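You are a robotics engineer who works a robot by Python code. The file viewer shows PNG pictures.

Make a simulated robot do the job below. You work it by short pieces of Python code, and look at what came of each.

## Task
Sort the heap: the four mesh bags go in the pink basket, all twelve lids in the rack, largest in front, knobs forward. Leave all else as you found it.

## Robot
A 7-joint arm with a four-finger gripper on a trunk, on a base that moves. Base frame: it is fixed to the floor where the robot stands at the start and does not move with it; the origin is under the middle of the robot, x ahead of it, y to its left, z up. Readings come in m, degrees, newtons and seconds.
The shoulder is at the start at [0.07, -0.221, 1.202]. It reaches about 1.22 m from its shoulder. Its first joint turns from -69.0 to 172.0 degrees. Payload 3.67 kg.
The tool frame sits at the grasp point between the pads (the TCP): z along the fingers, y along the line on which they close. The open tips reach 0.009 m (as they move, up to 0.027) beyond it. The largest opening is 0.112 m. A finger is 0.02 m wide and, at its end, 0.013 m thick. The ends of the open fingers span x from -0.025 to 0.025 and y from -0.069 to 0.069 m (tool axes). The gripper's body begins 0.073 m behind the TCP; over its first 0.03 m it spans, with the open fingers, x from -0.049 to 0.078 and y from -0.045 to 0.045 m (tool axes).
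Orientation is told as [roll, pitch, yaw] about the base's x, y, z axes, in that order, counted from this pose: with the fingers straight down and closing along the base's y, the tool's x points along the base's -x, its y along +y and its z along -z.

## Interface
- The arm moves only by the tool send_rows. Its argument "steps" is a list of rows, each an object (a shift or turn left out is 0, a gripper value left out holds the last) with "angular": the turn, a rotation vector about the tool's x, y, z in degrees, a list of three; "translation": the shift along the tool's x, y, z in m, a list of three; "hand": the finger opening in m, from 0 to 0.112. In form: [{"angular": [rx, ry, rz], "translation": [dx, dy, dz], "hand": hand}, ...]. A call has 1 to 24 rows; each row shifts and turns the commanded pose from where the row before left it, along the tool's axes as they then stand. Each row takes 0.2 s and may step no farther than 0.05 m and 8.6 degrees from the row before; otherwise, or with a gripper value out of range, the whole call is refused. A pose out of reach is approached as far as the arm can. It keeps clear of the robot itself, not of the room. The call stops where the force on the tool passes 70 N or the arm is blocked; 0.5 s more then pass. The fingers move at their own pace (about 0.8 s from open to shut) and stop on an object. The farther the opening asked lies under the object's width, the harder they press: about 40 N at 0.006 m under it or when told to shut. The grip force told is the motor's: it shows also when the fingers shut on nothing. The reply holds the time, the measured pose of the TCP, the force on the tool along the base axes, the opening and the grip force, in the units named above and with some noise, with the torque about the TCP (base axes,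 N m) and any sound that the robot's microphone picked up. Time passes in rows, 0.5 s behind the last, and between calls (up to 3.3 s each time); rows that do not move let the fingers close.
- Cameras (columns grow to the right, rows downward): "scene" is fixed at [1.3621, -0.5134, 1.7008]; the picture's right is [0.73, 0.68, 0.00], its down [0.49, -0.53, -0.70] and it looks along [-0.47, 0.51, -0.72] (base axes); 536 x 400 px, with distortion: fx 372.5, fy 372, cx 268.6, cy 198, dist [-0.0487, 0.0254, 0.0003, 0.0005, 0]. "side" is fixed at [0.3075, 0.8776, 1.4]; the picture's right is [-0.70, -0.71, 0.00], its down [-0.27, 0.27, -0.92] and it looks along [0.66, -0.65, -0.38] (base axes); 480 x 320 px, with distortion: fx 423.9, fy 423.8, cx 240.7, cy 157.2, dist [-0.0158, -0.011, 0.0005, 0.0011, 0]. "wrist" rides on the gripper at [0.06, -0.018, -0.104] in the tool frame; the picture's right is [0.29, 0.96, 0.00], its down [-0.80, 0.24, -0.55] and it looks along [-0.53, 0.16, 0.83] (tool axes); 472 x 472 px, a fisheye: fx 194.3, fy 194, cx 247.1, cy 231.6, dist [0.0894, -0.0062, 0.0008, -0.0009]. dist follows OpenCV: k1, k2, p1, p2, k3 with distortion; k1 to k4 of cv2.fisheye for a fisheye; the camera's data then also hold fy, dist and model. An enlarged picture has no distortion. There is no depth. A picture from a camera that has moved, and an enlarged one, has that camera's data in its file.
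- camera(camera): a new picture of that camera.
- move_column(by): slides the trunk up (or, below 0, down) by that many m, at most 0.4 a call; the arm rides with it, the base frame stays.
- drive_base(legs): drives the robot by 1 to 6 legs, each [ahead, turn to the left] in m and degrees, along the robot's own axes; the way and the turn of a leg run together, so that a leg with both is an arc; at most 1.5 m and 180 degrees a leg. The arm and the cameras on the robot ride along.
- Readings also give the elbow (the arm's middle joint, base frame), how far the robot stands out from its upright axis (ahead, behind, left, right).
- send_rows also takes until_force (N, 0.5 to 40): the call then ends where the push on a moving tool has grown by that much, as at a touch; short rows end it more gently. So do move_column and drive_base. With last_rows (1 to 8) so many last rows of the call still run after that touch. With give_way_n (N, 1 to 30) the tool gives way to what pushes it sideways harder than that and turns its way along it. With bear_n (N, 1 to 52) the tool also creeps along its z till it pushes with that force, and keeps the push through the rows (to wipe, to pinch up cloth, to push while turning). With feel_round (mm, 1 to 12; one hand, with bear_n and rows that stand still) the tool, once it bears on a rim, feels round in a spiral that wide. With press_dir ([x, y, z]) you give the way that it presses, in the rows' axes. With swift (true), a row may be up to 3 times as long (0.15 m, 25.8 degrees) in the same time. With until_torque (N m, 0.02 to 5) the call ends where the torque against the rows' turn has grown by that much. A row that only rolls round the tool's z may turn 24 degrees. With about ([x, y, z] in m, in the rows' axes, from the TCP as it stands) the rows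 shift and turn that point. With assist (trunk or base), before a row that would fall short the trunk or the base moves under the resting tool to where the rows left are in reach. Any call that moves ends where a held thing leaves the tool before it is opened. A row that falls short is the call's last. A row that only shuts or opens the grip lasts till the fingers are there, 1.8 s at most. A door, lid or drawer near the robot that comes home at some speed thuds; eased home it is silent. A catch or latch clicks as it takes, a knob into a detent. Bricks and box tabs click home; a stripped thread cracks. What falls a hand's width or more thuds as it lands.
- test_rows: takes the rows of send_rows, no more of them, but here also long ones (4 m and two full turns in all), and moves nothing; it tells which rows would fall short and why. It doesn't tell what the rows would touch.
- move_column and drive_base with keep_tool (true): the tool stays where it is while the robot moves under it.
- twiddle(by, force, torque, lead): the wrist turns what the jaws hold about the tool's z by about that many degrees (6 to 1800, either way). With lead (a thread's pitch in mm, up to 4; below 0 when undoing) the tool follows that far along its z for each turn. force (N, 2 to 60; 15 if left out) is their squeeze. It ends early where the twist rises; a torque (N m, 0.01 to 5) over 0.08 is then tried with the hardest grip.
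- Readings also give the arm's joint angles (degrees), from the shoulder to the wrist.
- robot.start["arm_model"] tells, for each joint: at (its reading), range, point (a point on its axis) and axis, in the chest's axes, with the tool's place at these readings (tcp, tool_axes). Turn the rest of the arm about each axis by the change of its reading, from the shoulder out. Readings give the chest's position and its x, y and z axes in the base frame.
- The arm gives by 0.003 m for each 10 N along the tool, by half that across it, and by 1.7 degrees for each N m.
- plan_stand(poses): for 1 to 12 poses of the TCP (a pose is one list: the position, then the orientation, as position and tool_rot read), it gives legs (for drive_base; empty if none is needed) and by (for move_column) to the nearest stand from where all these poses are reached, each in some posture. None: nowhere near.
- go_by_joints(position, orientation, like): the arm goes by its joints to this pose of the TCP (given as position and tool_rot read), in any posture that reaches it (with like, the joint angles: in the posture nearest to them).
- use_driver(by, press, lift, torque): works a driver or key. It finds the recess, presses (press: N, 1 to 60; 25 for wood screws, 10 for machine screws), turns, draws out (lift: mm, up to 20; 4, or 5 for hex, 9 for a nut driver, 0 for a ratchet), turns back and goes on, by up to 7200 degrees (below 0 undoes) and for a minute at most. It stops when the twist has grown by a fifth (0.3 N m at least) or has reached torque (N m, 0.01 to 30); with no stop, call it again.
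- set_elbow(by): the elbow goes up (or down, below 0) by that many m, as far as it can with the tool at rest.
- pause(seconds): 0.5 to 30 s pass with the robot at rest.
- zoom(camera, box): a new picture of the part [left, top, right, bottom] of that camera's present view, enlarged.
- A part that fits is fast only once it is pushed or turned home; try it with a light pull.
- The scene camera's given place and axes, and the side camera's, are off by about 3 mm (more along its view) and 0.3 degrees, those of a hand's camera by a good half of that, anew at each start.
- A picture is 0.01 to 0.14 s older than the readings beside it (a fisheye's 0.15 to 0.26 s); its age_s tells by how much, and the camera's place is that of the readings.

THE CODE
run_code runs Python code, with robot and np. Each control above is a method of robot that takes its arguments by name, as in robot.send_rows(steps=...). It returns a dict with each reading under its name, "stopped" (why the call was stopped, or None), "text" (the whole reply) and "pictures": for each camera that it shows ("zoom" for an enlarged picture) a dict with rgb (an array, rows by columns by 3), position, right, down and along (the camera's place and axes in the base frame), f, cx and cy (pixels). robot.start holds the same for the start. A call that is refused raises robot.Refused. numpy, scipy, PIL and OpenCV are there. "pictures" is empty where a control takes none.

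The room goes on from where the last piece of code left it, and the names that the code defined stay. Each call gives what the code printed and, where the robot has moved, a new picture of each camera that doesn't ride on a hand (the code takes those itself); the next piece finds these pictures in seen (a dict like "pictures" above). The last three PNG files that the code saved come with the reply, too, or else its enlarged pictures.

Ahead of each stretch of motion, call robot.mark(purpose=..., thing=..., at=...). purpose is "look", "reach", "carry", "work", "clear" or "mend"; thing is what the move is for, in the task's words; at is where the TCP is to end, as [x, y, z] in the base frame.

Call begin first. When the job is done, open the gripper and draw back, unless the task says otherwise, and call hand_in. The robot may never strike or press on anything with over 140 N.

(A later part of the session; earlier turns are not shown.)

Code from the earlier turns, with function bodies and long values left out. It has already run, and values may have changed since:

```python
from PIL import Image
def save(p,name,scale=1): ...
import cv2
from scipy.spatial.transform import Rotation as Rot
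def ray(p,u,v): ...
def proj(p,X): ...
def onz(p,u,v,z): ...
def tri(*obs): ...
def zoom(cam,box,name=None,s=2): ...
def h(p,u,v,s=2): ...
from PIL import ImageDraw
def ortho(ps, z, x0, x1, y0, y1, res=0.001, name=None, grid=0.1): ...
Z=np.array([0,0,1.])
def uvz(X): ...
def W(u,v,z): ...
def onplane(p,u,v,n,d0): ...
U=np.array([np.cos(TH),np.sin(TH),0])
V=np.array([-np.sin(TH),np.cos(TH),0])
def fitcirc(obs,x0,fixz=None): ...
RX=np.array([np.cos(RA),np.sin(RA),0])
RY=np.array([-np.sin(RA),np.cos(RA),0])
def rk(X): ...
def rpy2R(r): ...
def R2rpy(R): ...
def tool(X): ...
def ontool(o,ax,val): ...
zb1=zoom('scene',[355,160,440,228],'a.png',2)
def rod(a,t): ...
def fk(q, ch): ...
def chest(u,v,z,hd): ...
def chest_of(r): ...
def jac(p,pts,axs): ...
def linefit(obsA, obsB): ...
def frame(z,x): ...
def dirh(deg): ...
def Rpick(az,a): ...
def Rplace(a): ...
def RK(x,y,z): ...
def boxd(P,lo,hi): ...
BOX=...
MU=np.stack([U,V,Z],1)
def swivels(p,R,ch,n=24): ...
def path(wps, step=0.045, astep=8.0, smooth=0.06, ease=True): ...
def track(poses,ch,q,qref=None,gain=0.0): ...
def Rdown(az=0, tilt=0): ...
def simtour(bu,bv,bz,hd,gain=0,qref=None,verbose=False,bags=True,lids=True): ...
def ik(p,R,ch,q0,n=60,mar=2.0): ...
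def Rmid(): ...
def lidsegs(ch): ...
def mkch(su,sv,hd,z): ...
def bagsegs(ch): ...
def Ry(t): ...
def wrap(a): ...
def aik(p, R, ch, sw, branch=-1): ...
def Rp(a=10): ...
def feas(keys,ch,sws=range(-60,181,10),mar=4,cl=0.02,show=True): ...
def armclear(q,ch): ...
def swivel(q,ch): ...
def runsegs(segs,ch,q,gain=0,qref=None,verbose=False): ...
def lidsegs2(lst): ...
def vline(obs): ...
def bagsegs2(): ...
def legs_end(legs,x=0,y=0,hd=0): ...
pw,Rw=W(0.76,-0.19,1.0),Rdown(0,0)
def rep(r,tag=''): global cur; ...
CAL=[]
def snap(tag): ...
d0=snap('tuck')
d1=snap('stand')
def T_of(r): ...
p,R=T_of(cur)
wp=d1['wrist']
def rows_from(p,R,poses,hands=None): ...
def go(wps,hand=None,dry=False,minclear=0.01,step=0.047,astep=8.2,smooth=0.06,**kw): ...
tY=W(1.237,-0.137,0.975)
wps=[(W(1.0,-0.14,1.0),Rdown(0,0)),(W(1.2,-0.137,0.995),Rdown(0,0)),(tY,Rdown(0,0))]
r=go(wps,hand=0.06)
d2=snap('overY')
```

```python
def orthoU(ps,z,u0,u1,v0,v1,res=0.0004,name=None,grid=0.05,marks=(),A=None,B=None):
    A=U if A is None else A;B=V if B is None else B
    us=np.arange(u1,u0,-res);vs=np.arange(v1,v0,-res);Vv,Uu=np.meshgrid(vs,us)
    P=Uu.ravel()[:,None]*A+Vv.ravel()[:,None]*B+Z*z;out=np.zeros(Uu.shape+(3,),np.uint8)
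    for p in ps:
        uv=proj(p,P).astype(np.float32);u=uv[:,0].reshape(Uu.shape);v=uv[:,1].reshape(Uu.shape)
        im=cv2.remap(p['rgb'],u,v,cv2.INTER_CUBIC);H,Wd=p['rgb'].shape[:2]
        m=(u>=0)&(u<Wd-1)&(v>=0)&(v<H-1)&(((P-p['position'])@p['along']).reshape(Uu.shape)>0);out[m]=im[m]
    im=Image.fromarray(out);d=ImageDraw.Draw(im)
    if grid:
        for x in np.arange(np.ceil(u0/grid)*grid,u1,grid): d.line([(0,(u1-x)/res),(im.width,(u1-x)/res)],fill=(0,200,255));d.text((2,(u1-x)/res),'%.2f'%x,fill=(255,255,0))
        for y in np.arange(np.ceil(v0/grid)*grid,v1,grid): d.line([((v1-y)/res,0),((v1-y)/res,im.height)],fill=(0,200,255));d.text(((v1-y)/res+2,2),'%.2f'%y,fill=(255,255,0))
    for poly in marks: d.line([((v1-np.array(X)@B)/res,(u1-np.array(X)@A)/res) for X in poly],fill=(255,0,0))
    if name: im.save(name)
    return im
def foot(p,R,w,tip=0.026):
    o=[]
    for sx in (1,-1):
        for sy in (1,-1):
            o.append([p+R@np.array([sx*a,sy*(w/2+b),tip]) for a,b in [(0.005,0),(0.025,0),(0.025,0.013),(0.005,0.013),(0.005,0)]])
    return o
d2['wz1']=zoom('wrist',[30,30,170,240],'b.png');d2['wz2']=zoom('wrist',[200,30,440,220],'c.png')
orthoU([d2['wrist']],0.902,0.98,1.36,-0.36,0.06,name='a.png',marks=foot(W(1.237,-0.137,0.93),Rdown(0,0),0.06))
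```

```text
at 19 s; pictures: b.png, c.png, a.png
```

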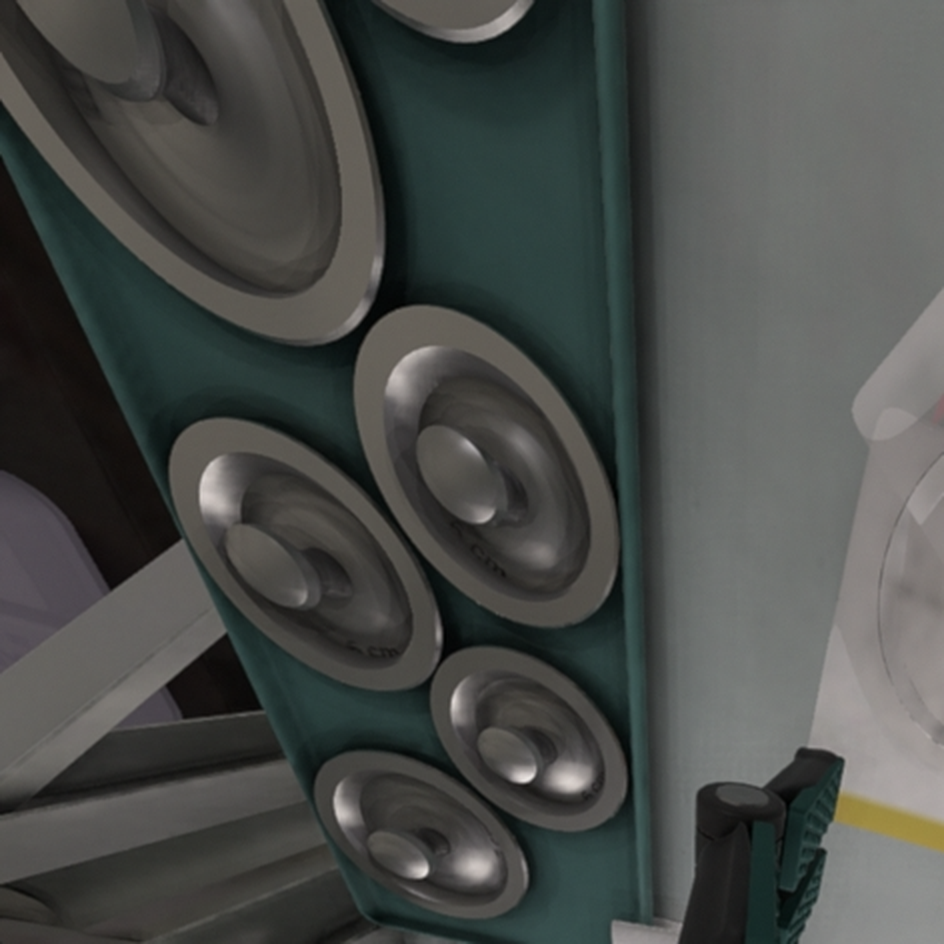

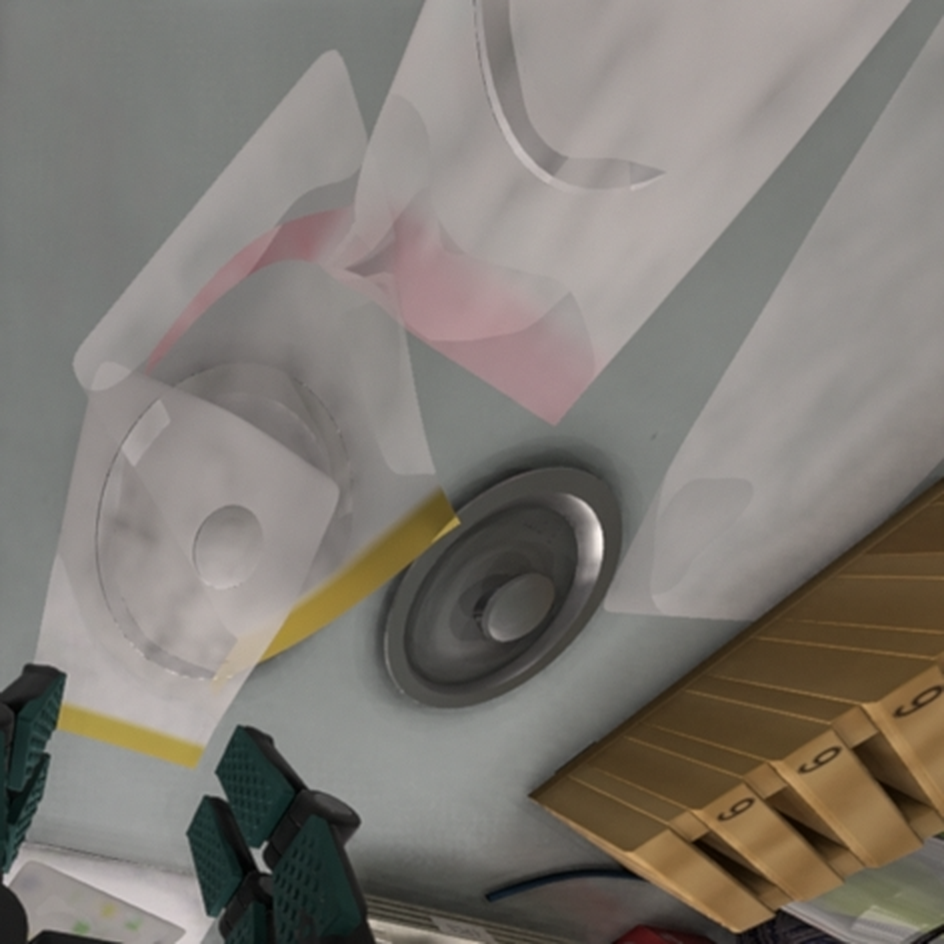

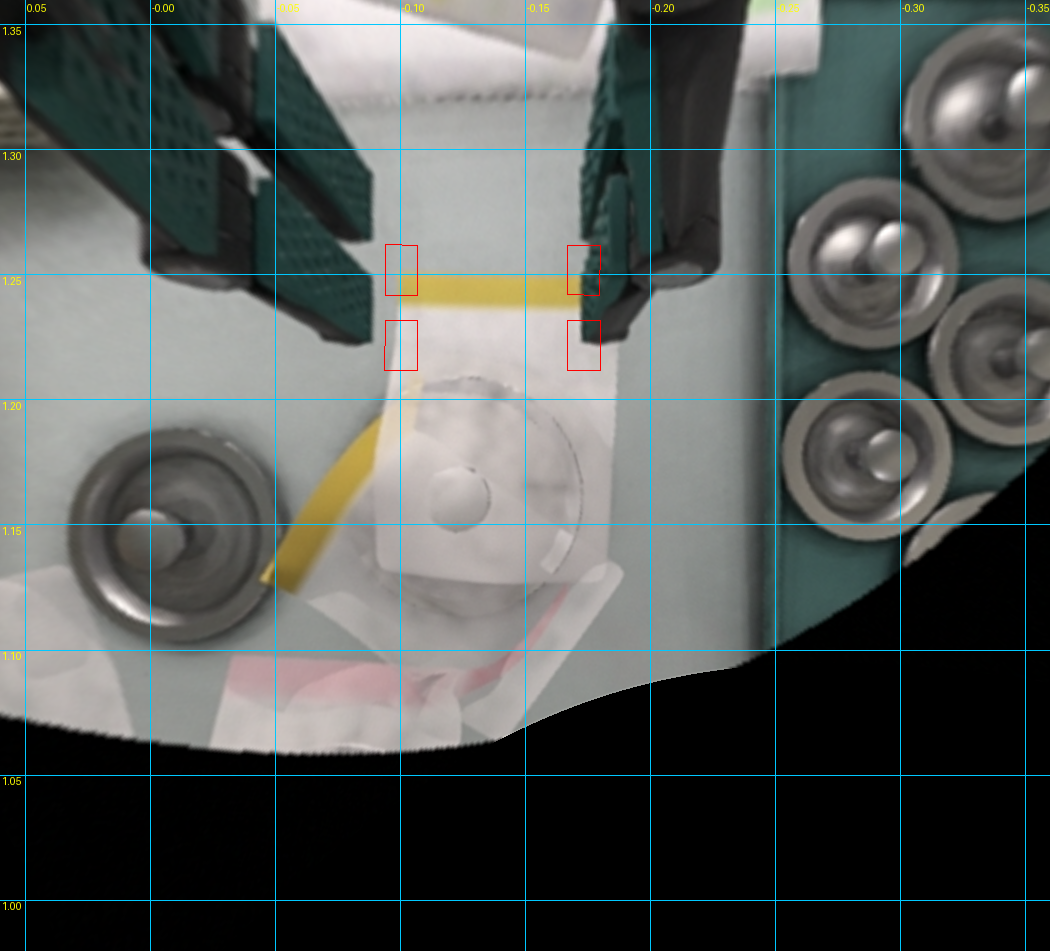

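```python
def touch(target,R,force=4,n=None,hand=None):
    p,Rc=T_of(cur);poses=path([(p,Rc),(target,R)],step=0.012,astep=3,ease=False)
    r=robot.send_rows(steps=rows_from(p,Rc,poses,hand),until_force=force);rep(r,'touch');return r
robot.mark(purpose='reach',thing='mesh bag',at=W(1.237,-0.142,0.927).tolist())
r=touch(W(1.2372,-0.143,0.918),Rdown(0,0),4)
print(r['text'])
d3=snap('touchY');d3['dz']=zoom('side',[120,140,200,205],'a.png');d3['sz']=zoom('scene',[390,165,465,225],'b.png')
```

```text
touch stop: stopped in row 5: the force on the tool changed by as much as was asked; the commanded pose now lies on the row's line, as far along as the tool got uvz [ 1.2393 -0.1429  0.9275] xyz [1.2026, 0.3318, 0.9275] rot [-0.1, 0.0, 21.7] F [0.6, -1.1, 1.9] M [0.02, 0.02, -0.01] w 0.06 gf 0.4
    q [117.8   3.   59.3  47.7 -50.7 -89.7  12. ] sw 53 ('post', 0.085) chest [0.2598, 0.3336, 0.9018] [0.2599, 0.3337, -3.1] []
t: 21.7
position: [1.2026, 0.3318, 0.9275]
tool_rot: [-0.1, 0.0, 21.7]
force: [0.6, -1.1, 1.9]
moment: [0.02, 0.02, -0.01]
gripper_width: 0.06
gripper_force: 0.4
joint angles: [117.8, 3.0, 59.3, 47.7, -50.7, -89.7, 12.0]
elbow: [0.7853, 0.0891, 1.1299]
joints allow a turn about the tool's z of: [170.0, -190.0]
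trunk travel left (down, up): [-0.349, 0.491]
robot x, y, heading: [0.2599, 0.3337, -3.1]
stands out: [0.995, 0.28, 0.3, 0.317]
chest position: [0.2598, 0.3336, 0.9018]
chest axes: [[0.9986, -0.0533, -0.0002], [0.0533, 0.9986, 0.0002], [0.0002, -0.0002, 1.0]]
stopped in row 5: the force on the tool changed by as much as was asked; the commanded pose now lies on the row's line, as far along as the tool got
at 22 s; pictures: scene, side, a.png, b.png
```

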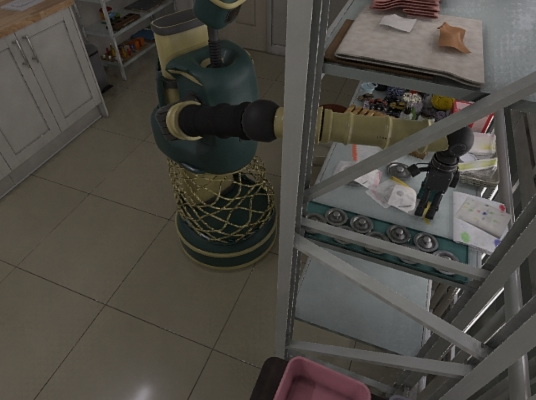

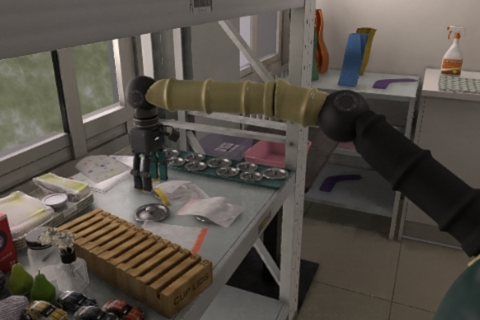

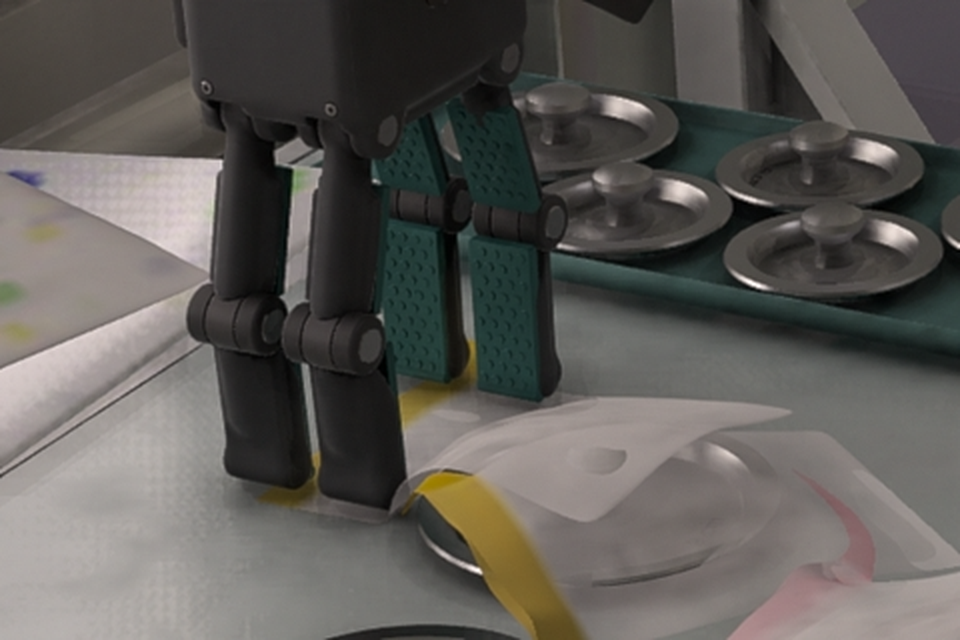

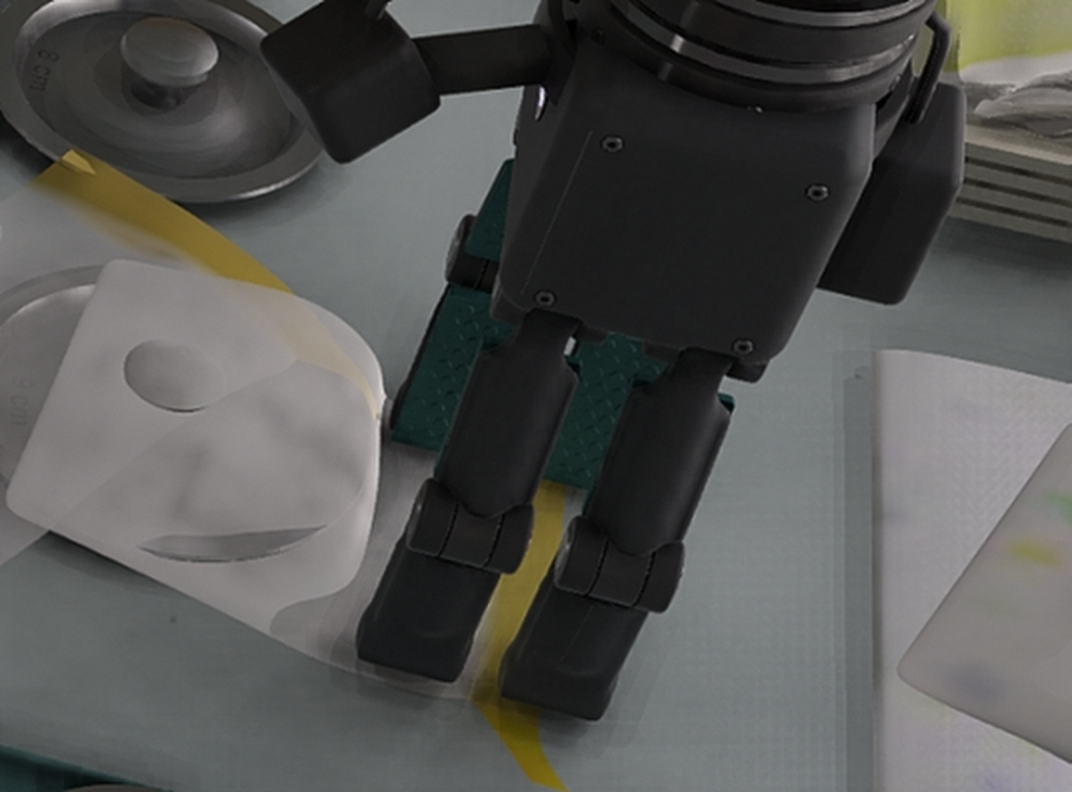

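```python
def pinch(n=5):
    r=robot.send_rows(steps=[{'hand':0.0}],bear_n=n);rep(r,'pinch');return r
robot.mark(purpose='work',thing='mesh bag',at=cur['position'])
r=pinch(5);print(r['text'])
d4=snap('pinchY');zoom('side',[120,140,200,205],'a.png');zoom('scene',[390,165,465,225],'b.png');save(d4['wrist'],'c.png',2)
```

```text
pinch stop: None uvz [ 1.2395 -0.1427  0.928 ] xyz [1.2027, 0.332, 0.928] rot [-0.1, -0.1, 21.8] F [-0.6, 0.8, 7.2] M [-0.03, 0.09, -0.02] w 0.0025 gf 37.1
    q [117.8   2.9  59.2  47.5 -50.5 -89.8  12. ] sw 53 ('post', 0.086) chest [0.2596, 0.3336, 0.9019] [0.2599, 0.3337, -3.1] []
t: 23.7
position: [1.2027, 0.332, 0.928]
tool_rot: [-0.1, -0.1, 21.8]
force: [-0.6, 0.8, 7.2]
moment: [-0.03, 0.09, -0.02]
gripper_width: 0.0025
gripper_force: 37.1
joint angles: [117.8, 2.9, 59.2, 47.5, -50.5, -89.8, 12.0]
elbow: [0.7853, 0.0878, 1.1287]
joints allow a turn about the tool's z of: [170.0, -190.0]
trunk travel left (down, up): [-0.349, 0.491]
robot x, y, heading: [0.2599, 0.3337, -3.1]
stands out: [0.995, 0.28, 0.3, 0.316]
chest position: [0.2596, 0.3336, 0.9019]
chest axes: [[0.9986, -0.0533, 0.0001], [0.0533, 0.9986, 0.0002], [-0.0001, -0.0002, 1.0]]
at 24 s; pictures: scene, side, a.png, b.png, c.png
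```

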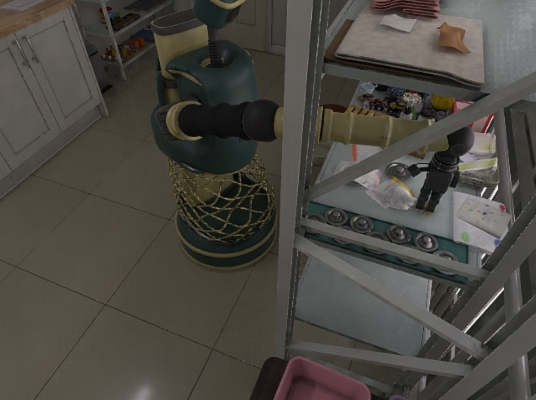

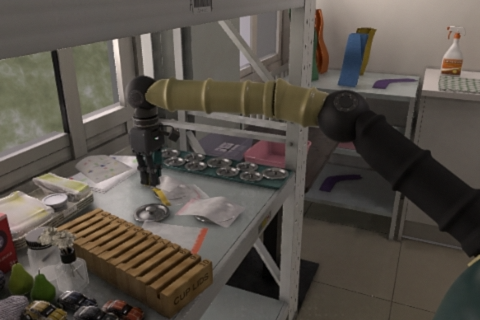

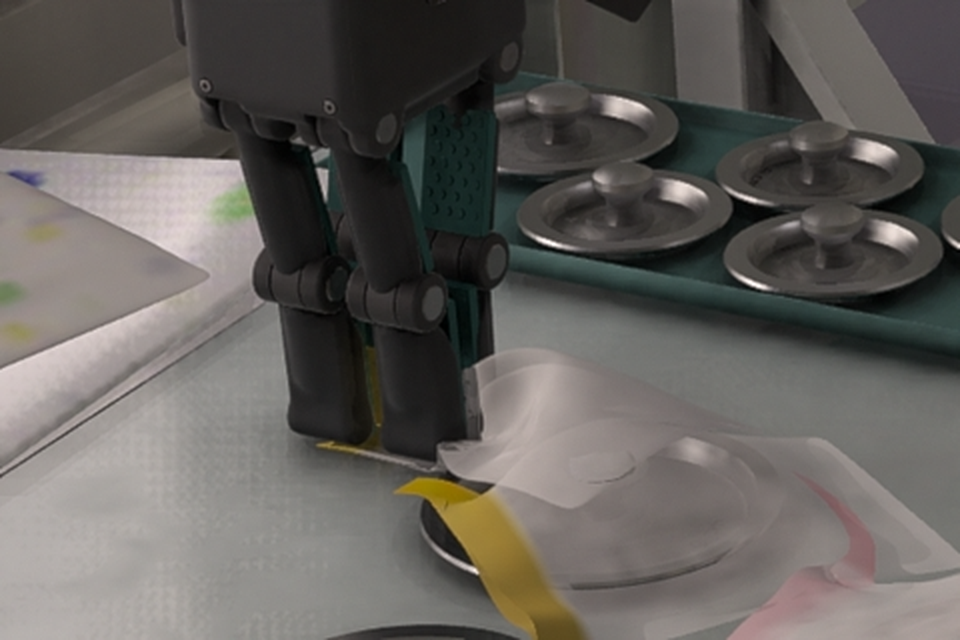

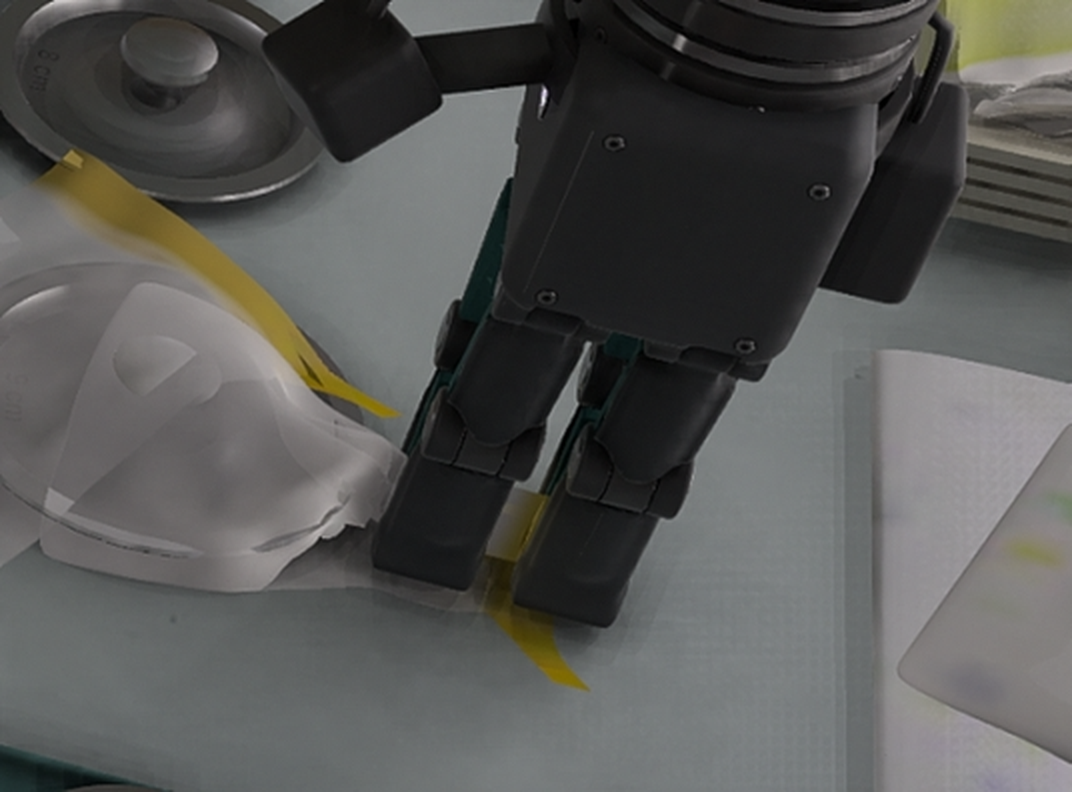

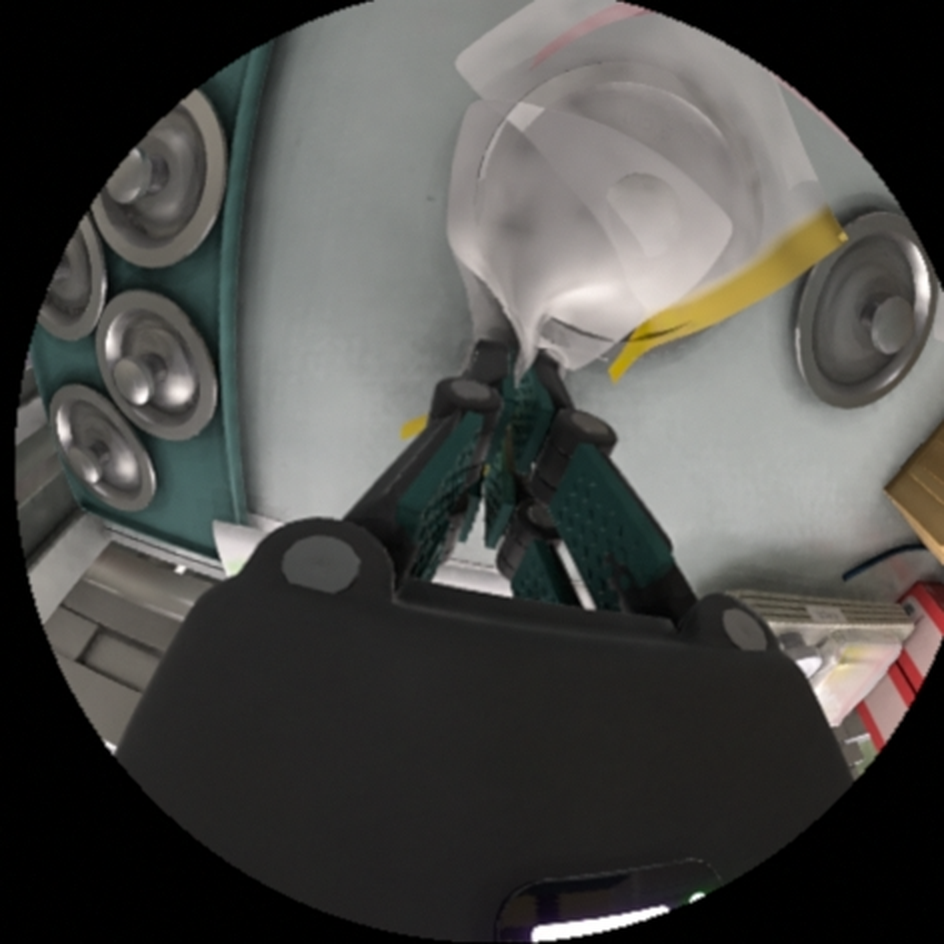

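```python
m1=(W(0.86,-0.17,1.04),Rdown(0,15));m2=(W(0.76,-0.34,1.02),Rdown(-10,0));m2b=(W(0.78,-0.58,1.0),Rdown(-25,10));m3=(W(0.98,-0.73,0.98),Rdown(-40,30))
robot.mark(purpose='carry',thing='mesh bag',at=W(1.08,-0.77,0.86).tolist())
wps=[(W(1.225,-0.14,1.045),Rdown(0,15)),m1,m2,m2b]
r=go(wps)
d5=snap('carryY');save(d5['wrist'],'a.png',2)
```

```text
plan 20 rows; pred q [151.  63.  44.  91. -69. -91.  20.] sw 81 ('upper', 0.029) err 0.0
 stop: None uvz [ 0.7773 -0.5799  0.997 ] xyz [0.9379, -0.2465, 0.997] rot [0.0, -10.2, -3.0] F [1.0, -0.5, -0.6] M [-0.03, 0.0, 0.01] w 0.0032 gf 38.2
    q [151.6  62.8  43.   91.7 -69.  -90.5  19.6] sw 81 ('post', 0.108) chest [0.2597, 0.3331, 0.9027] [0.2599, 0.3337, -3.1] []
    miss [-0.0026 -0.0009 -0.003 ] [-0.01 -0.2   0.  ]
at 29 s; pictures: scene, side, a.png
```

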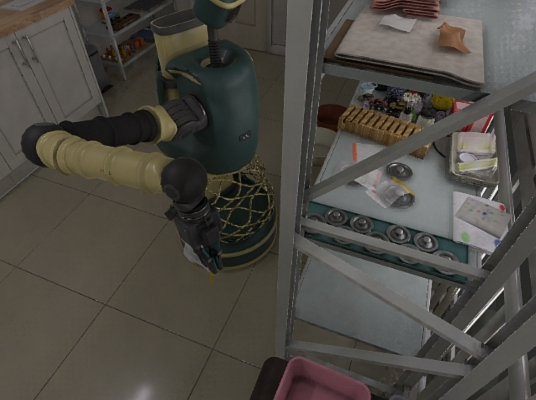

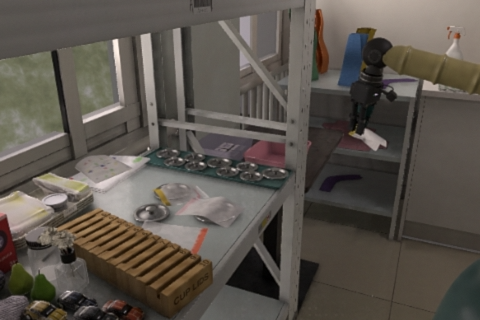

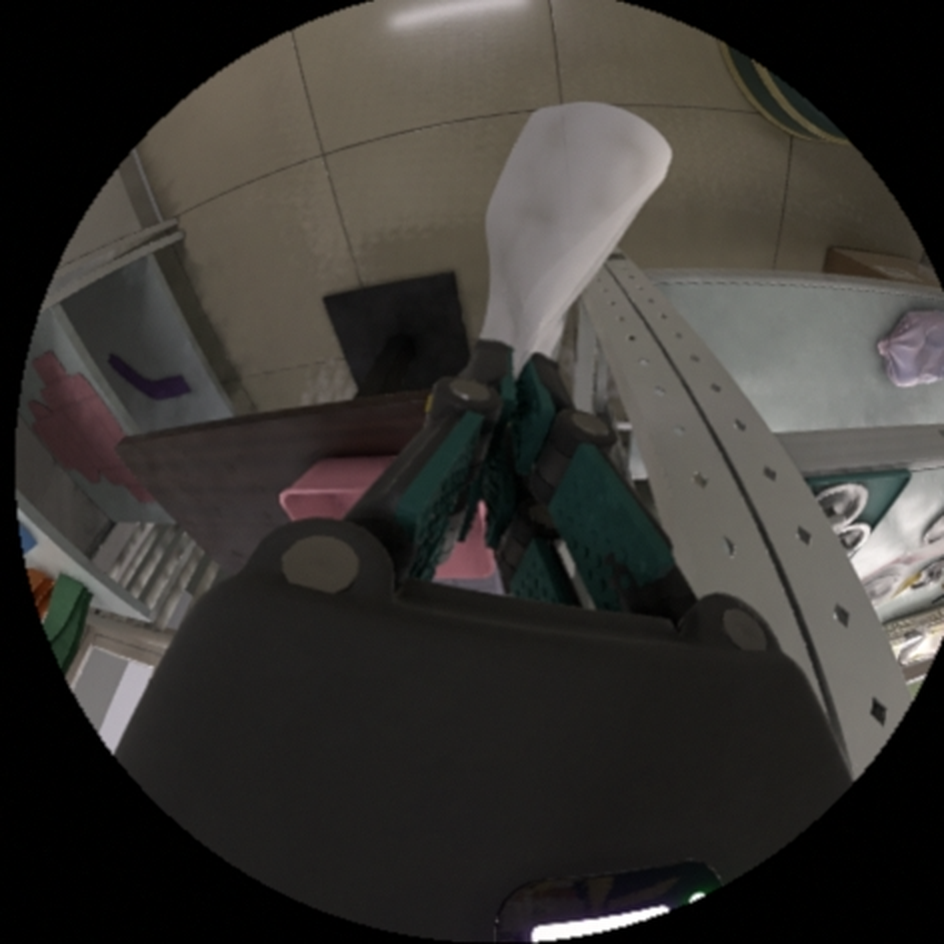

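```python
wp=d5['wrist']
for q in [(282,495),(492,574),(440,577),(482,503),(340,491)]:print(q,uvz(onz(*h(wp,*q),0.80)))
print('table',uvz(onz(*h(wp,120,440),0.73)),uvz(onz(*h(wp,420,395),0.73)))
z1=zoom('side',[335,100,415,165],'a.png')
print(np.array(cur['position']))
RB=Rdown(-45,30)
B=(W(1.10,-0.785,0.85),RB);m3=(W(1.04,-0.755,0.96),Rdown(-42,27))
go([m3,B],dry=True)
```

```text
(282, 495) [ 0.9974 -0.8986  0.8   ]
(492, 574) [ 1.1876 -0.6566  0.8   ]
(440, 577) [ 1.1932 -0.7364  0.8   ]
(482, 503) [ 1.0299 -0.6439  0.8   ]
(340, 491) [ 0.996  -0.8107  0.8   ]
table [ 0.9166 -1.2622  0.73  ] [ 0.9213 -0.7017  0.73  ]
[ 0.9379 -0.2465  0.997 ]
  plan 11 rows; pred q [109.  32.  50.  32. -64. -60.  16.] sw 57 ('post', 0.029) err 0.0001
  test: every row is in reach
at 33 s; pictures: scene, side, a.png
```

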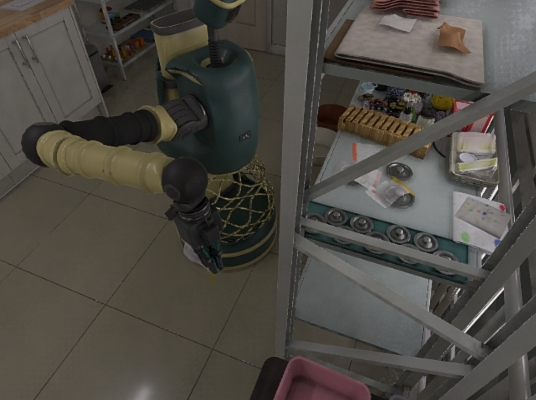

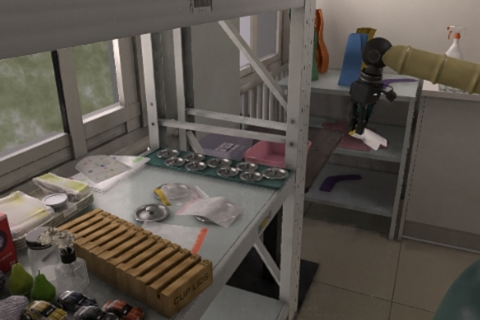

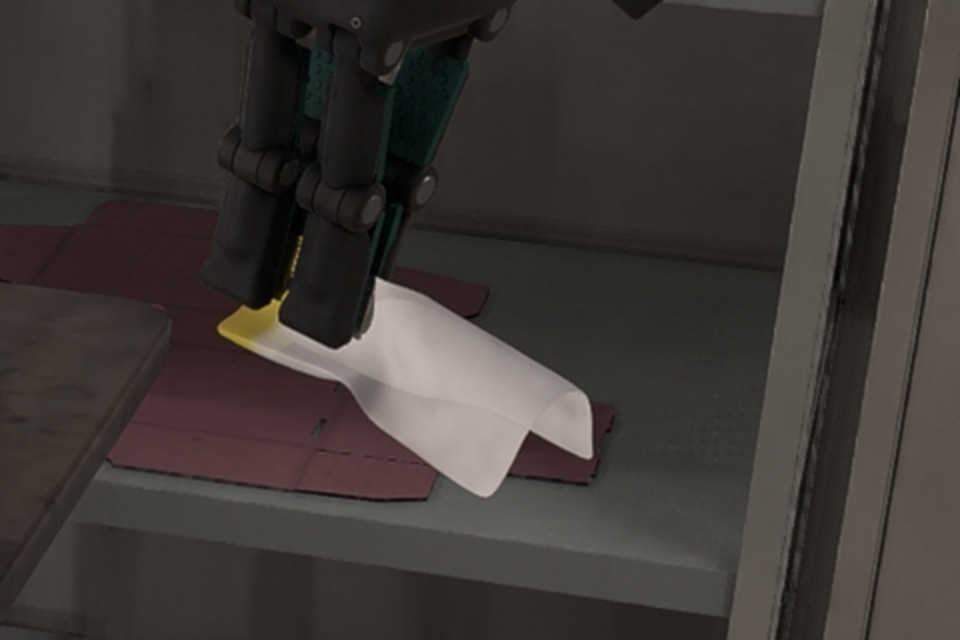

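```python
B=(W(1.10,-0.785,0.83),RB)
robot.mark(purpose='carry',thing='mesh bag',at=B[0].tolist())
r=go([m3,B])
robot.mark(purpose='clear',thing='mesh bag',at=B[0].tolist())
r=robot.send_rows(steps=[{'hand':0.06}]);rep(r)
d6=snap('relY');save(d6['wrist'],'a.png',2)
zh1=zoom('scene',[345,150,435,225],'b.png');zh2=zoom('side',[135,165,250,240],'c.png')
```

```text
plan 11 rows; pred q [108.  32.  50.  33. -65. -59.  17.] sw 57 ('post', 0.032) err 0.0
 stop: None uvz [ 1.0999 -0.7848  0.8302] xyz [1.3138, -0.3156, 0.8302] rot [-0.1, -29.7, -22.7] F [0.8, -0.3, 0.6] M [0.0, 0.0, 0.04] w 0.0027 gf 37.2
    q [107.9  32.3  50.4  32.6 -65.3 -59.1  16.4] sw 58 ('post', 0.03) chest [0.2607, 0.3335, 0.904] [0.2599, 0.3337, -3.1] []
    miss [-0.0002  0.0002  0.0002] [0.04 0.31 0.25]
 stop: None uvz [ 1.101  -0.7846  0.8289] xyz [1.3147, -0.315, 0.8289] rot [0.0, -29.6, -22.7] F [-0.8, -0.6, 0.2] M [-0.01, 0.02, -0.03] w 0.0598 gf 0.1
    q [107.9  32.3  50.4  32.6 -65.1 -59.1  16.4] sw 58 ('post', 0.03) chest [0.2607, 0.3335, 0.9039] [0.2599, 0.3337, -3.1] []
at 38 s; pictures: scene, side, a.png, b.png, c.png
```

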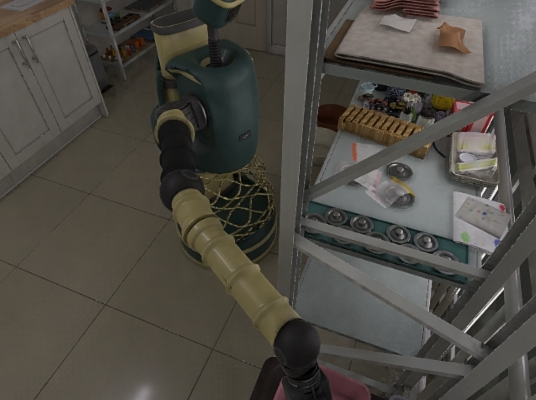

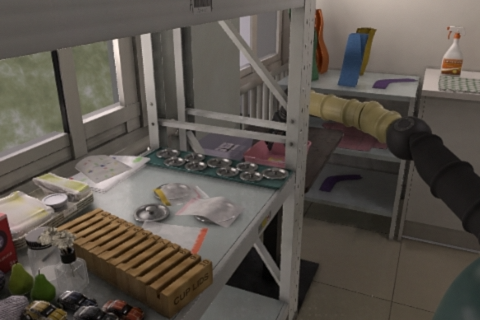

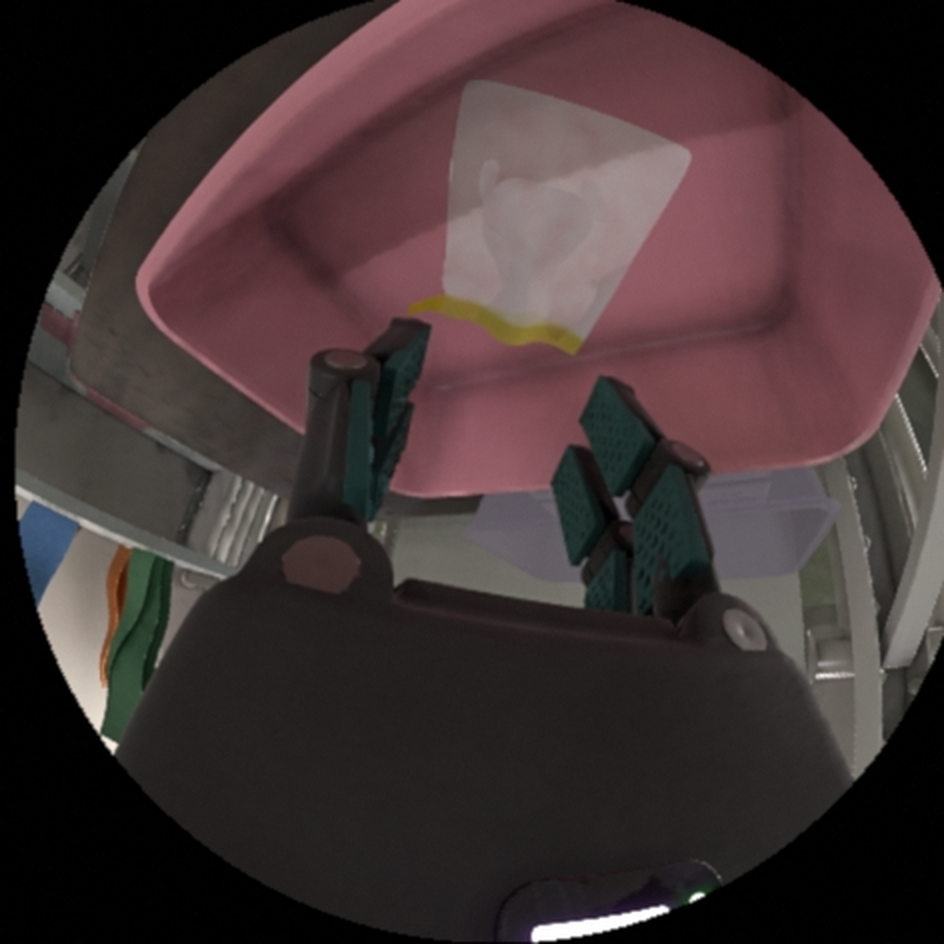

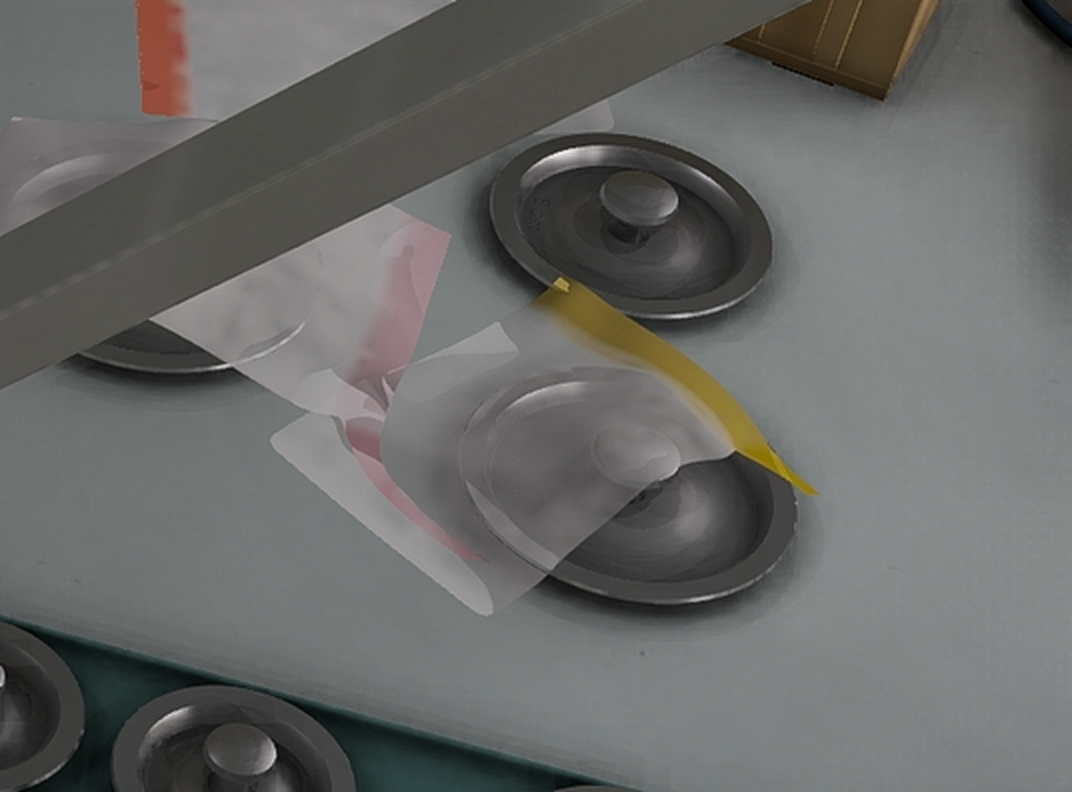

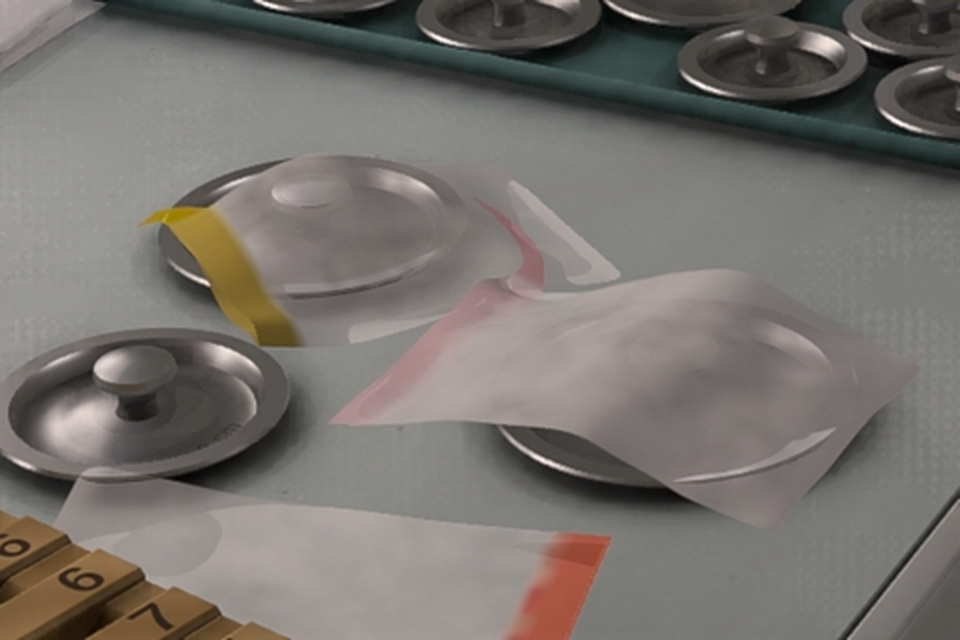

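```python
za=zoom('scene',[362,172,398,206],'a.png');zb=zoom('side',[170,176,218,208],'b.png')
im1=orthoU([zh1],0.904,0.94,1.24,-0.22,0.0,res=0.0004,grid=0.02);im2=orthoU([zh2],0.904,0.94,1.24,-0.22,0.0,res=0.0004,grid=0.02)
im=Image.new('RGB',(im1.width*2,im1.height));im.paste(im1,(0,0));im.paste(im2,(im1.width,0));im.save('c.png')
```

```text
at 38 s; pictures: a.png, b.png, c.png
```

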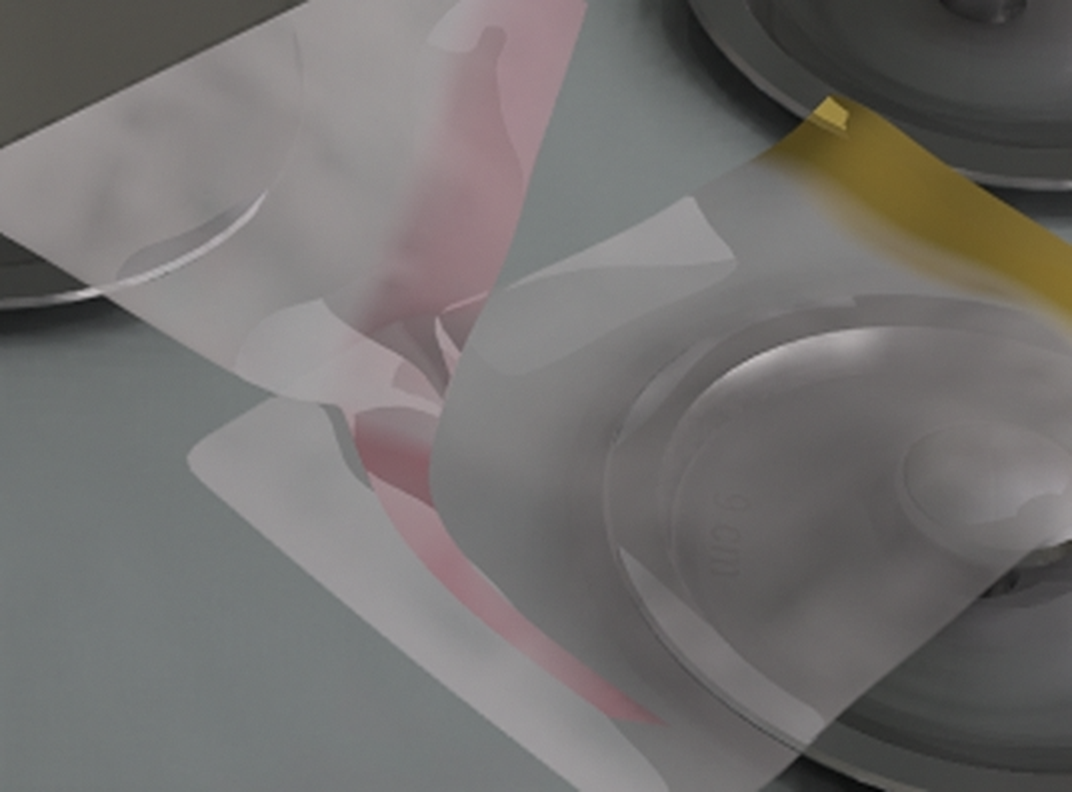

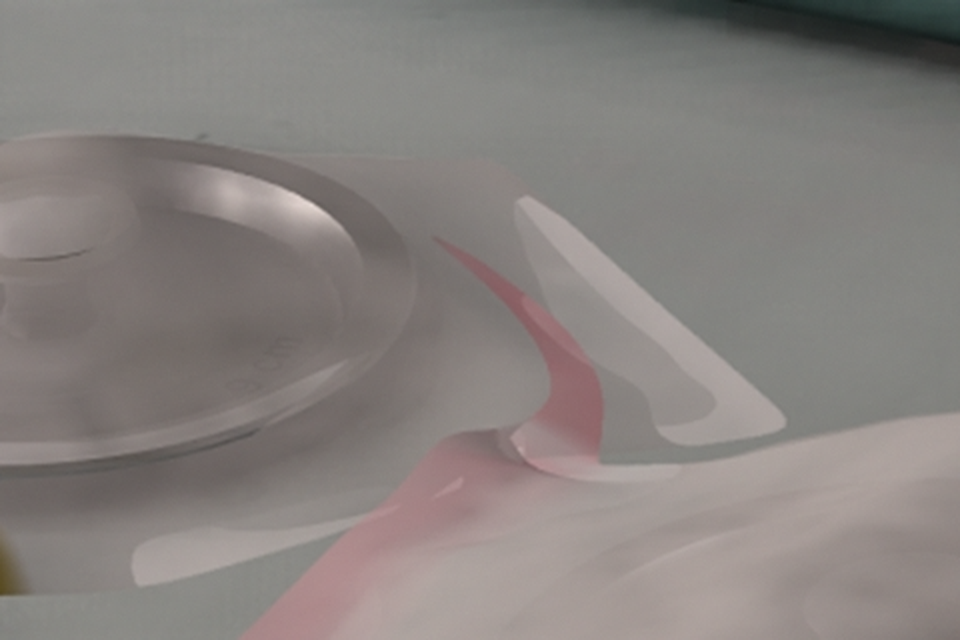

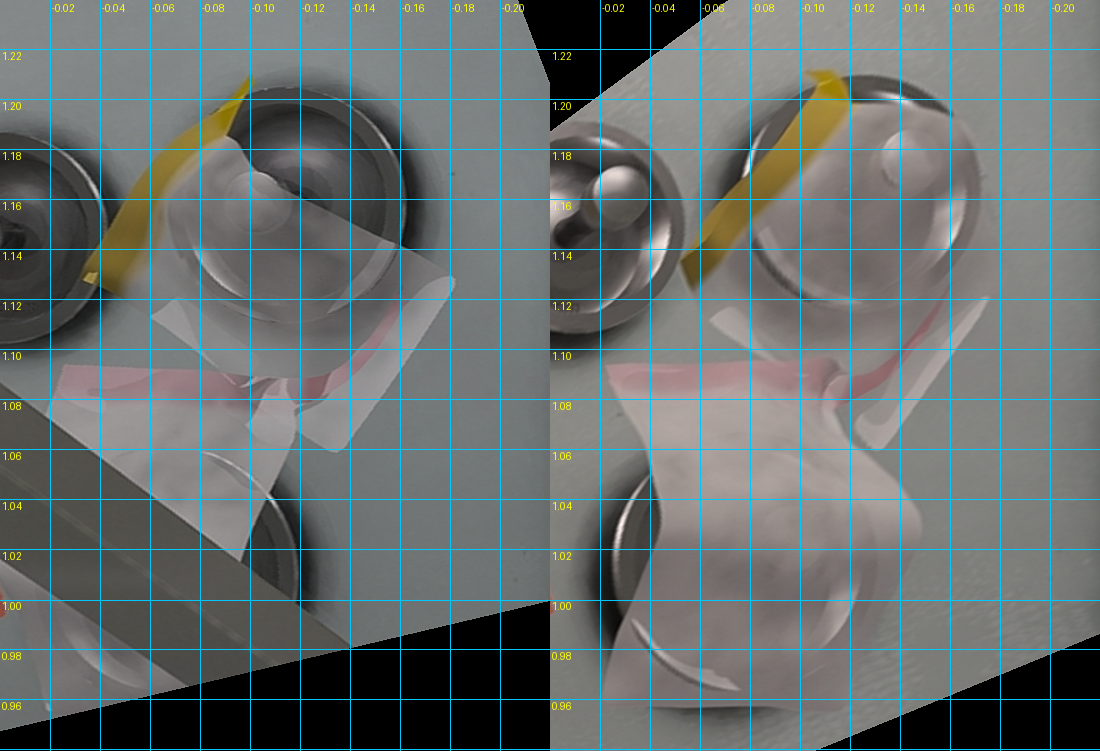

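```python
def tcp_for(point,R,local): return point-R@np.array(local)
RP=Rdown(0,15)
tP=tcp_for(W(1.076,-0.067,0.902),RP,[0.025,0,0.026]);print(uvz(tP))
m3=(W(0.98,-0.715,0.95),Rdown(-38,24));m2b=(W(0.79,-0.56,0.99),Rdown(-22,10));m2=(W(0.77,-0.34,1.0),Rdown(-10,5))
wps=[m3,m2b,m2,(W(0.92,-0.15,1.0),Rdown(0,12)),(tP+Z*0.04,RP)]
robot.mark(purpose='reach',thing='mesh bag',at=tP.tolist())
def handclear(poses,w=0.06):
    pts=[[sx*0.027,sy*(w/2+0.022),z] for sx in(-1,1) for sy in(-1,1) for z in(0.027,-0.03)]+[[sx*0.03,sy*0.045,z] for sx in(-1,1) for sy in(-1,1) for z in(-0.073,-0.14)]+[[-0.049,sy*0.022,z] for sy in(-1,1) for z in(-0.073,-0.115)]+[[0.085,y,z] for y in(-0.04,0) for z in(-0.1,-0.13)]
    pts=np.array(pts);best={}
    for wv in poses:
        P=wv[0]+pts@wv[1].T;Pu=P@MU
        for k,b in BOX.items(): best[k]=min(best.get(k,9),boxd(Pu,*b).min())
        best['rack']=min(best.get('rack',9),boxd(np.stack([P@RX,P@RY,P[:,2]],1),[0.847,0.35,0.9],[1.167,0.459,0.953]).min())
    return {k:round(float(v),3) for k,v in best.items() if v<0.08}
ps=path([T_of(cur)]+wps,step=0.049,astep=8.2);print(len(ps),handclear(ps))
r=go(wps,hand=0.05,step=0.049)
d7=snap('overP');save(d7['wrist'],'a.png',2)
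orthoU([d7['wrist']],0.903,0.92,1.22,-0.22,0.14,name='b.png',grid=0.02,marks=foot(tP,RP,0.05))
d7['dz']=zoom('side',[150,100,270,230],'c.png');d7['sz']=zoom('scene',[330,120,430,215])
```

```text
[ 1.0934 -0.067   0.9336]
23 {'board': 0.038, 'post': 0.047, 'side': 0.059, 'table': 0.07}
  plan 23 rows; pred q [134.  18.  60.  90. -56. -68.  34.] sw 52 ('post', 0.046) err 0.0001
 stop: None uvz [ 1.0968 -0.066   0.9726] xyz [1.0416, 0.3497, 0.9726] rot [-0.2, -14.8, 21.4] F [-0.2, -0.1, 0.5] M [0.04, 0.02, -0.01] w 0.0497 gf 0.0
    q [134.4  17.7  60.2  89.6 -56.1 -68.2  34.5] sw 52 ('upper', 0.076) chest [0.2586, 0.3328, 0.9001] [0.2599, 0.3336, -3.1] []
    miss [ 0.0027  0.0022 -0.001 ] [-0.25  0.11 -0.65]
at 43 s; pictures: scene, side, a.png, b.png, c.png
```

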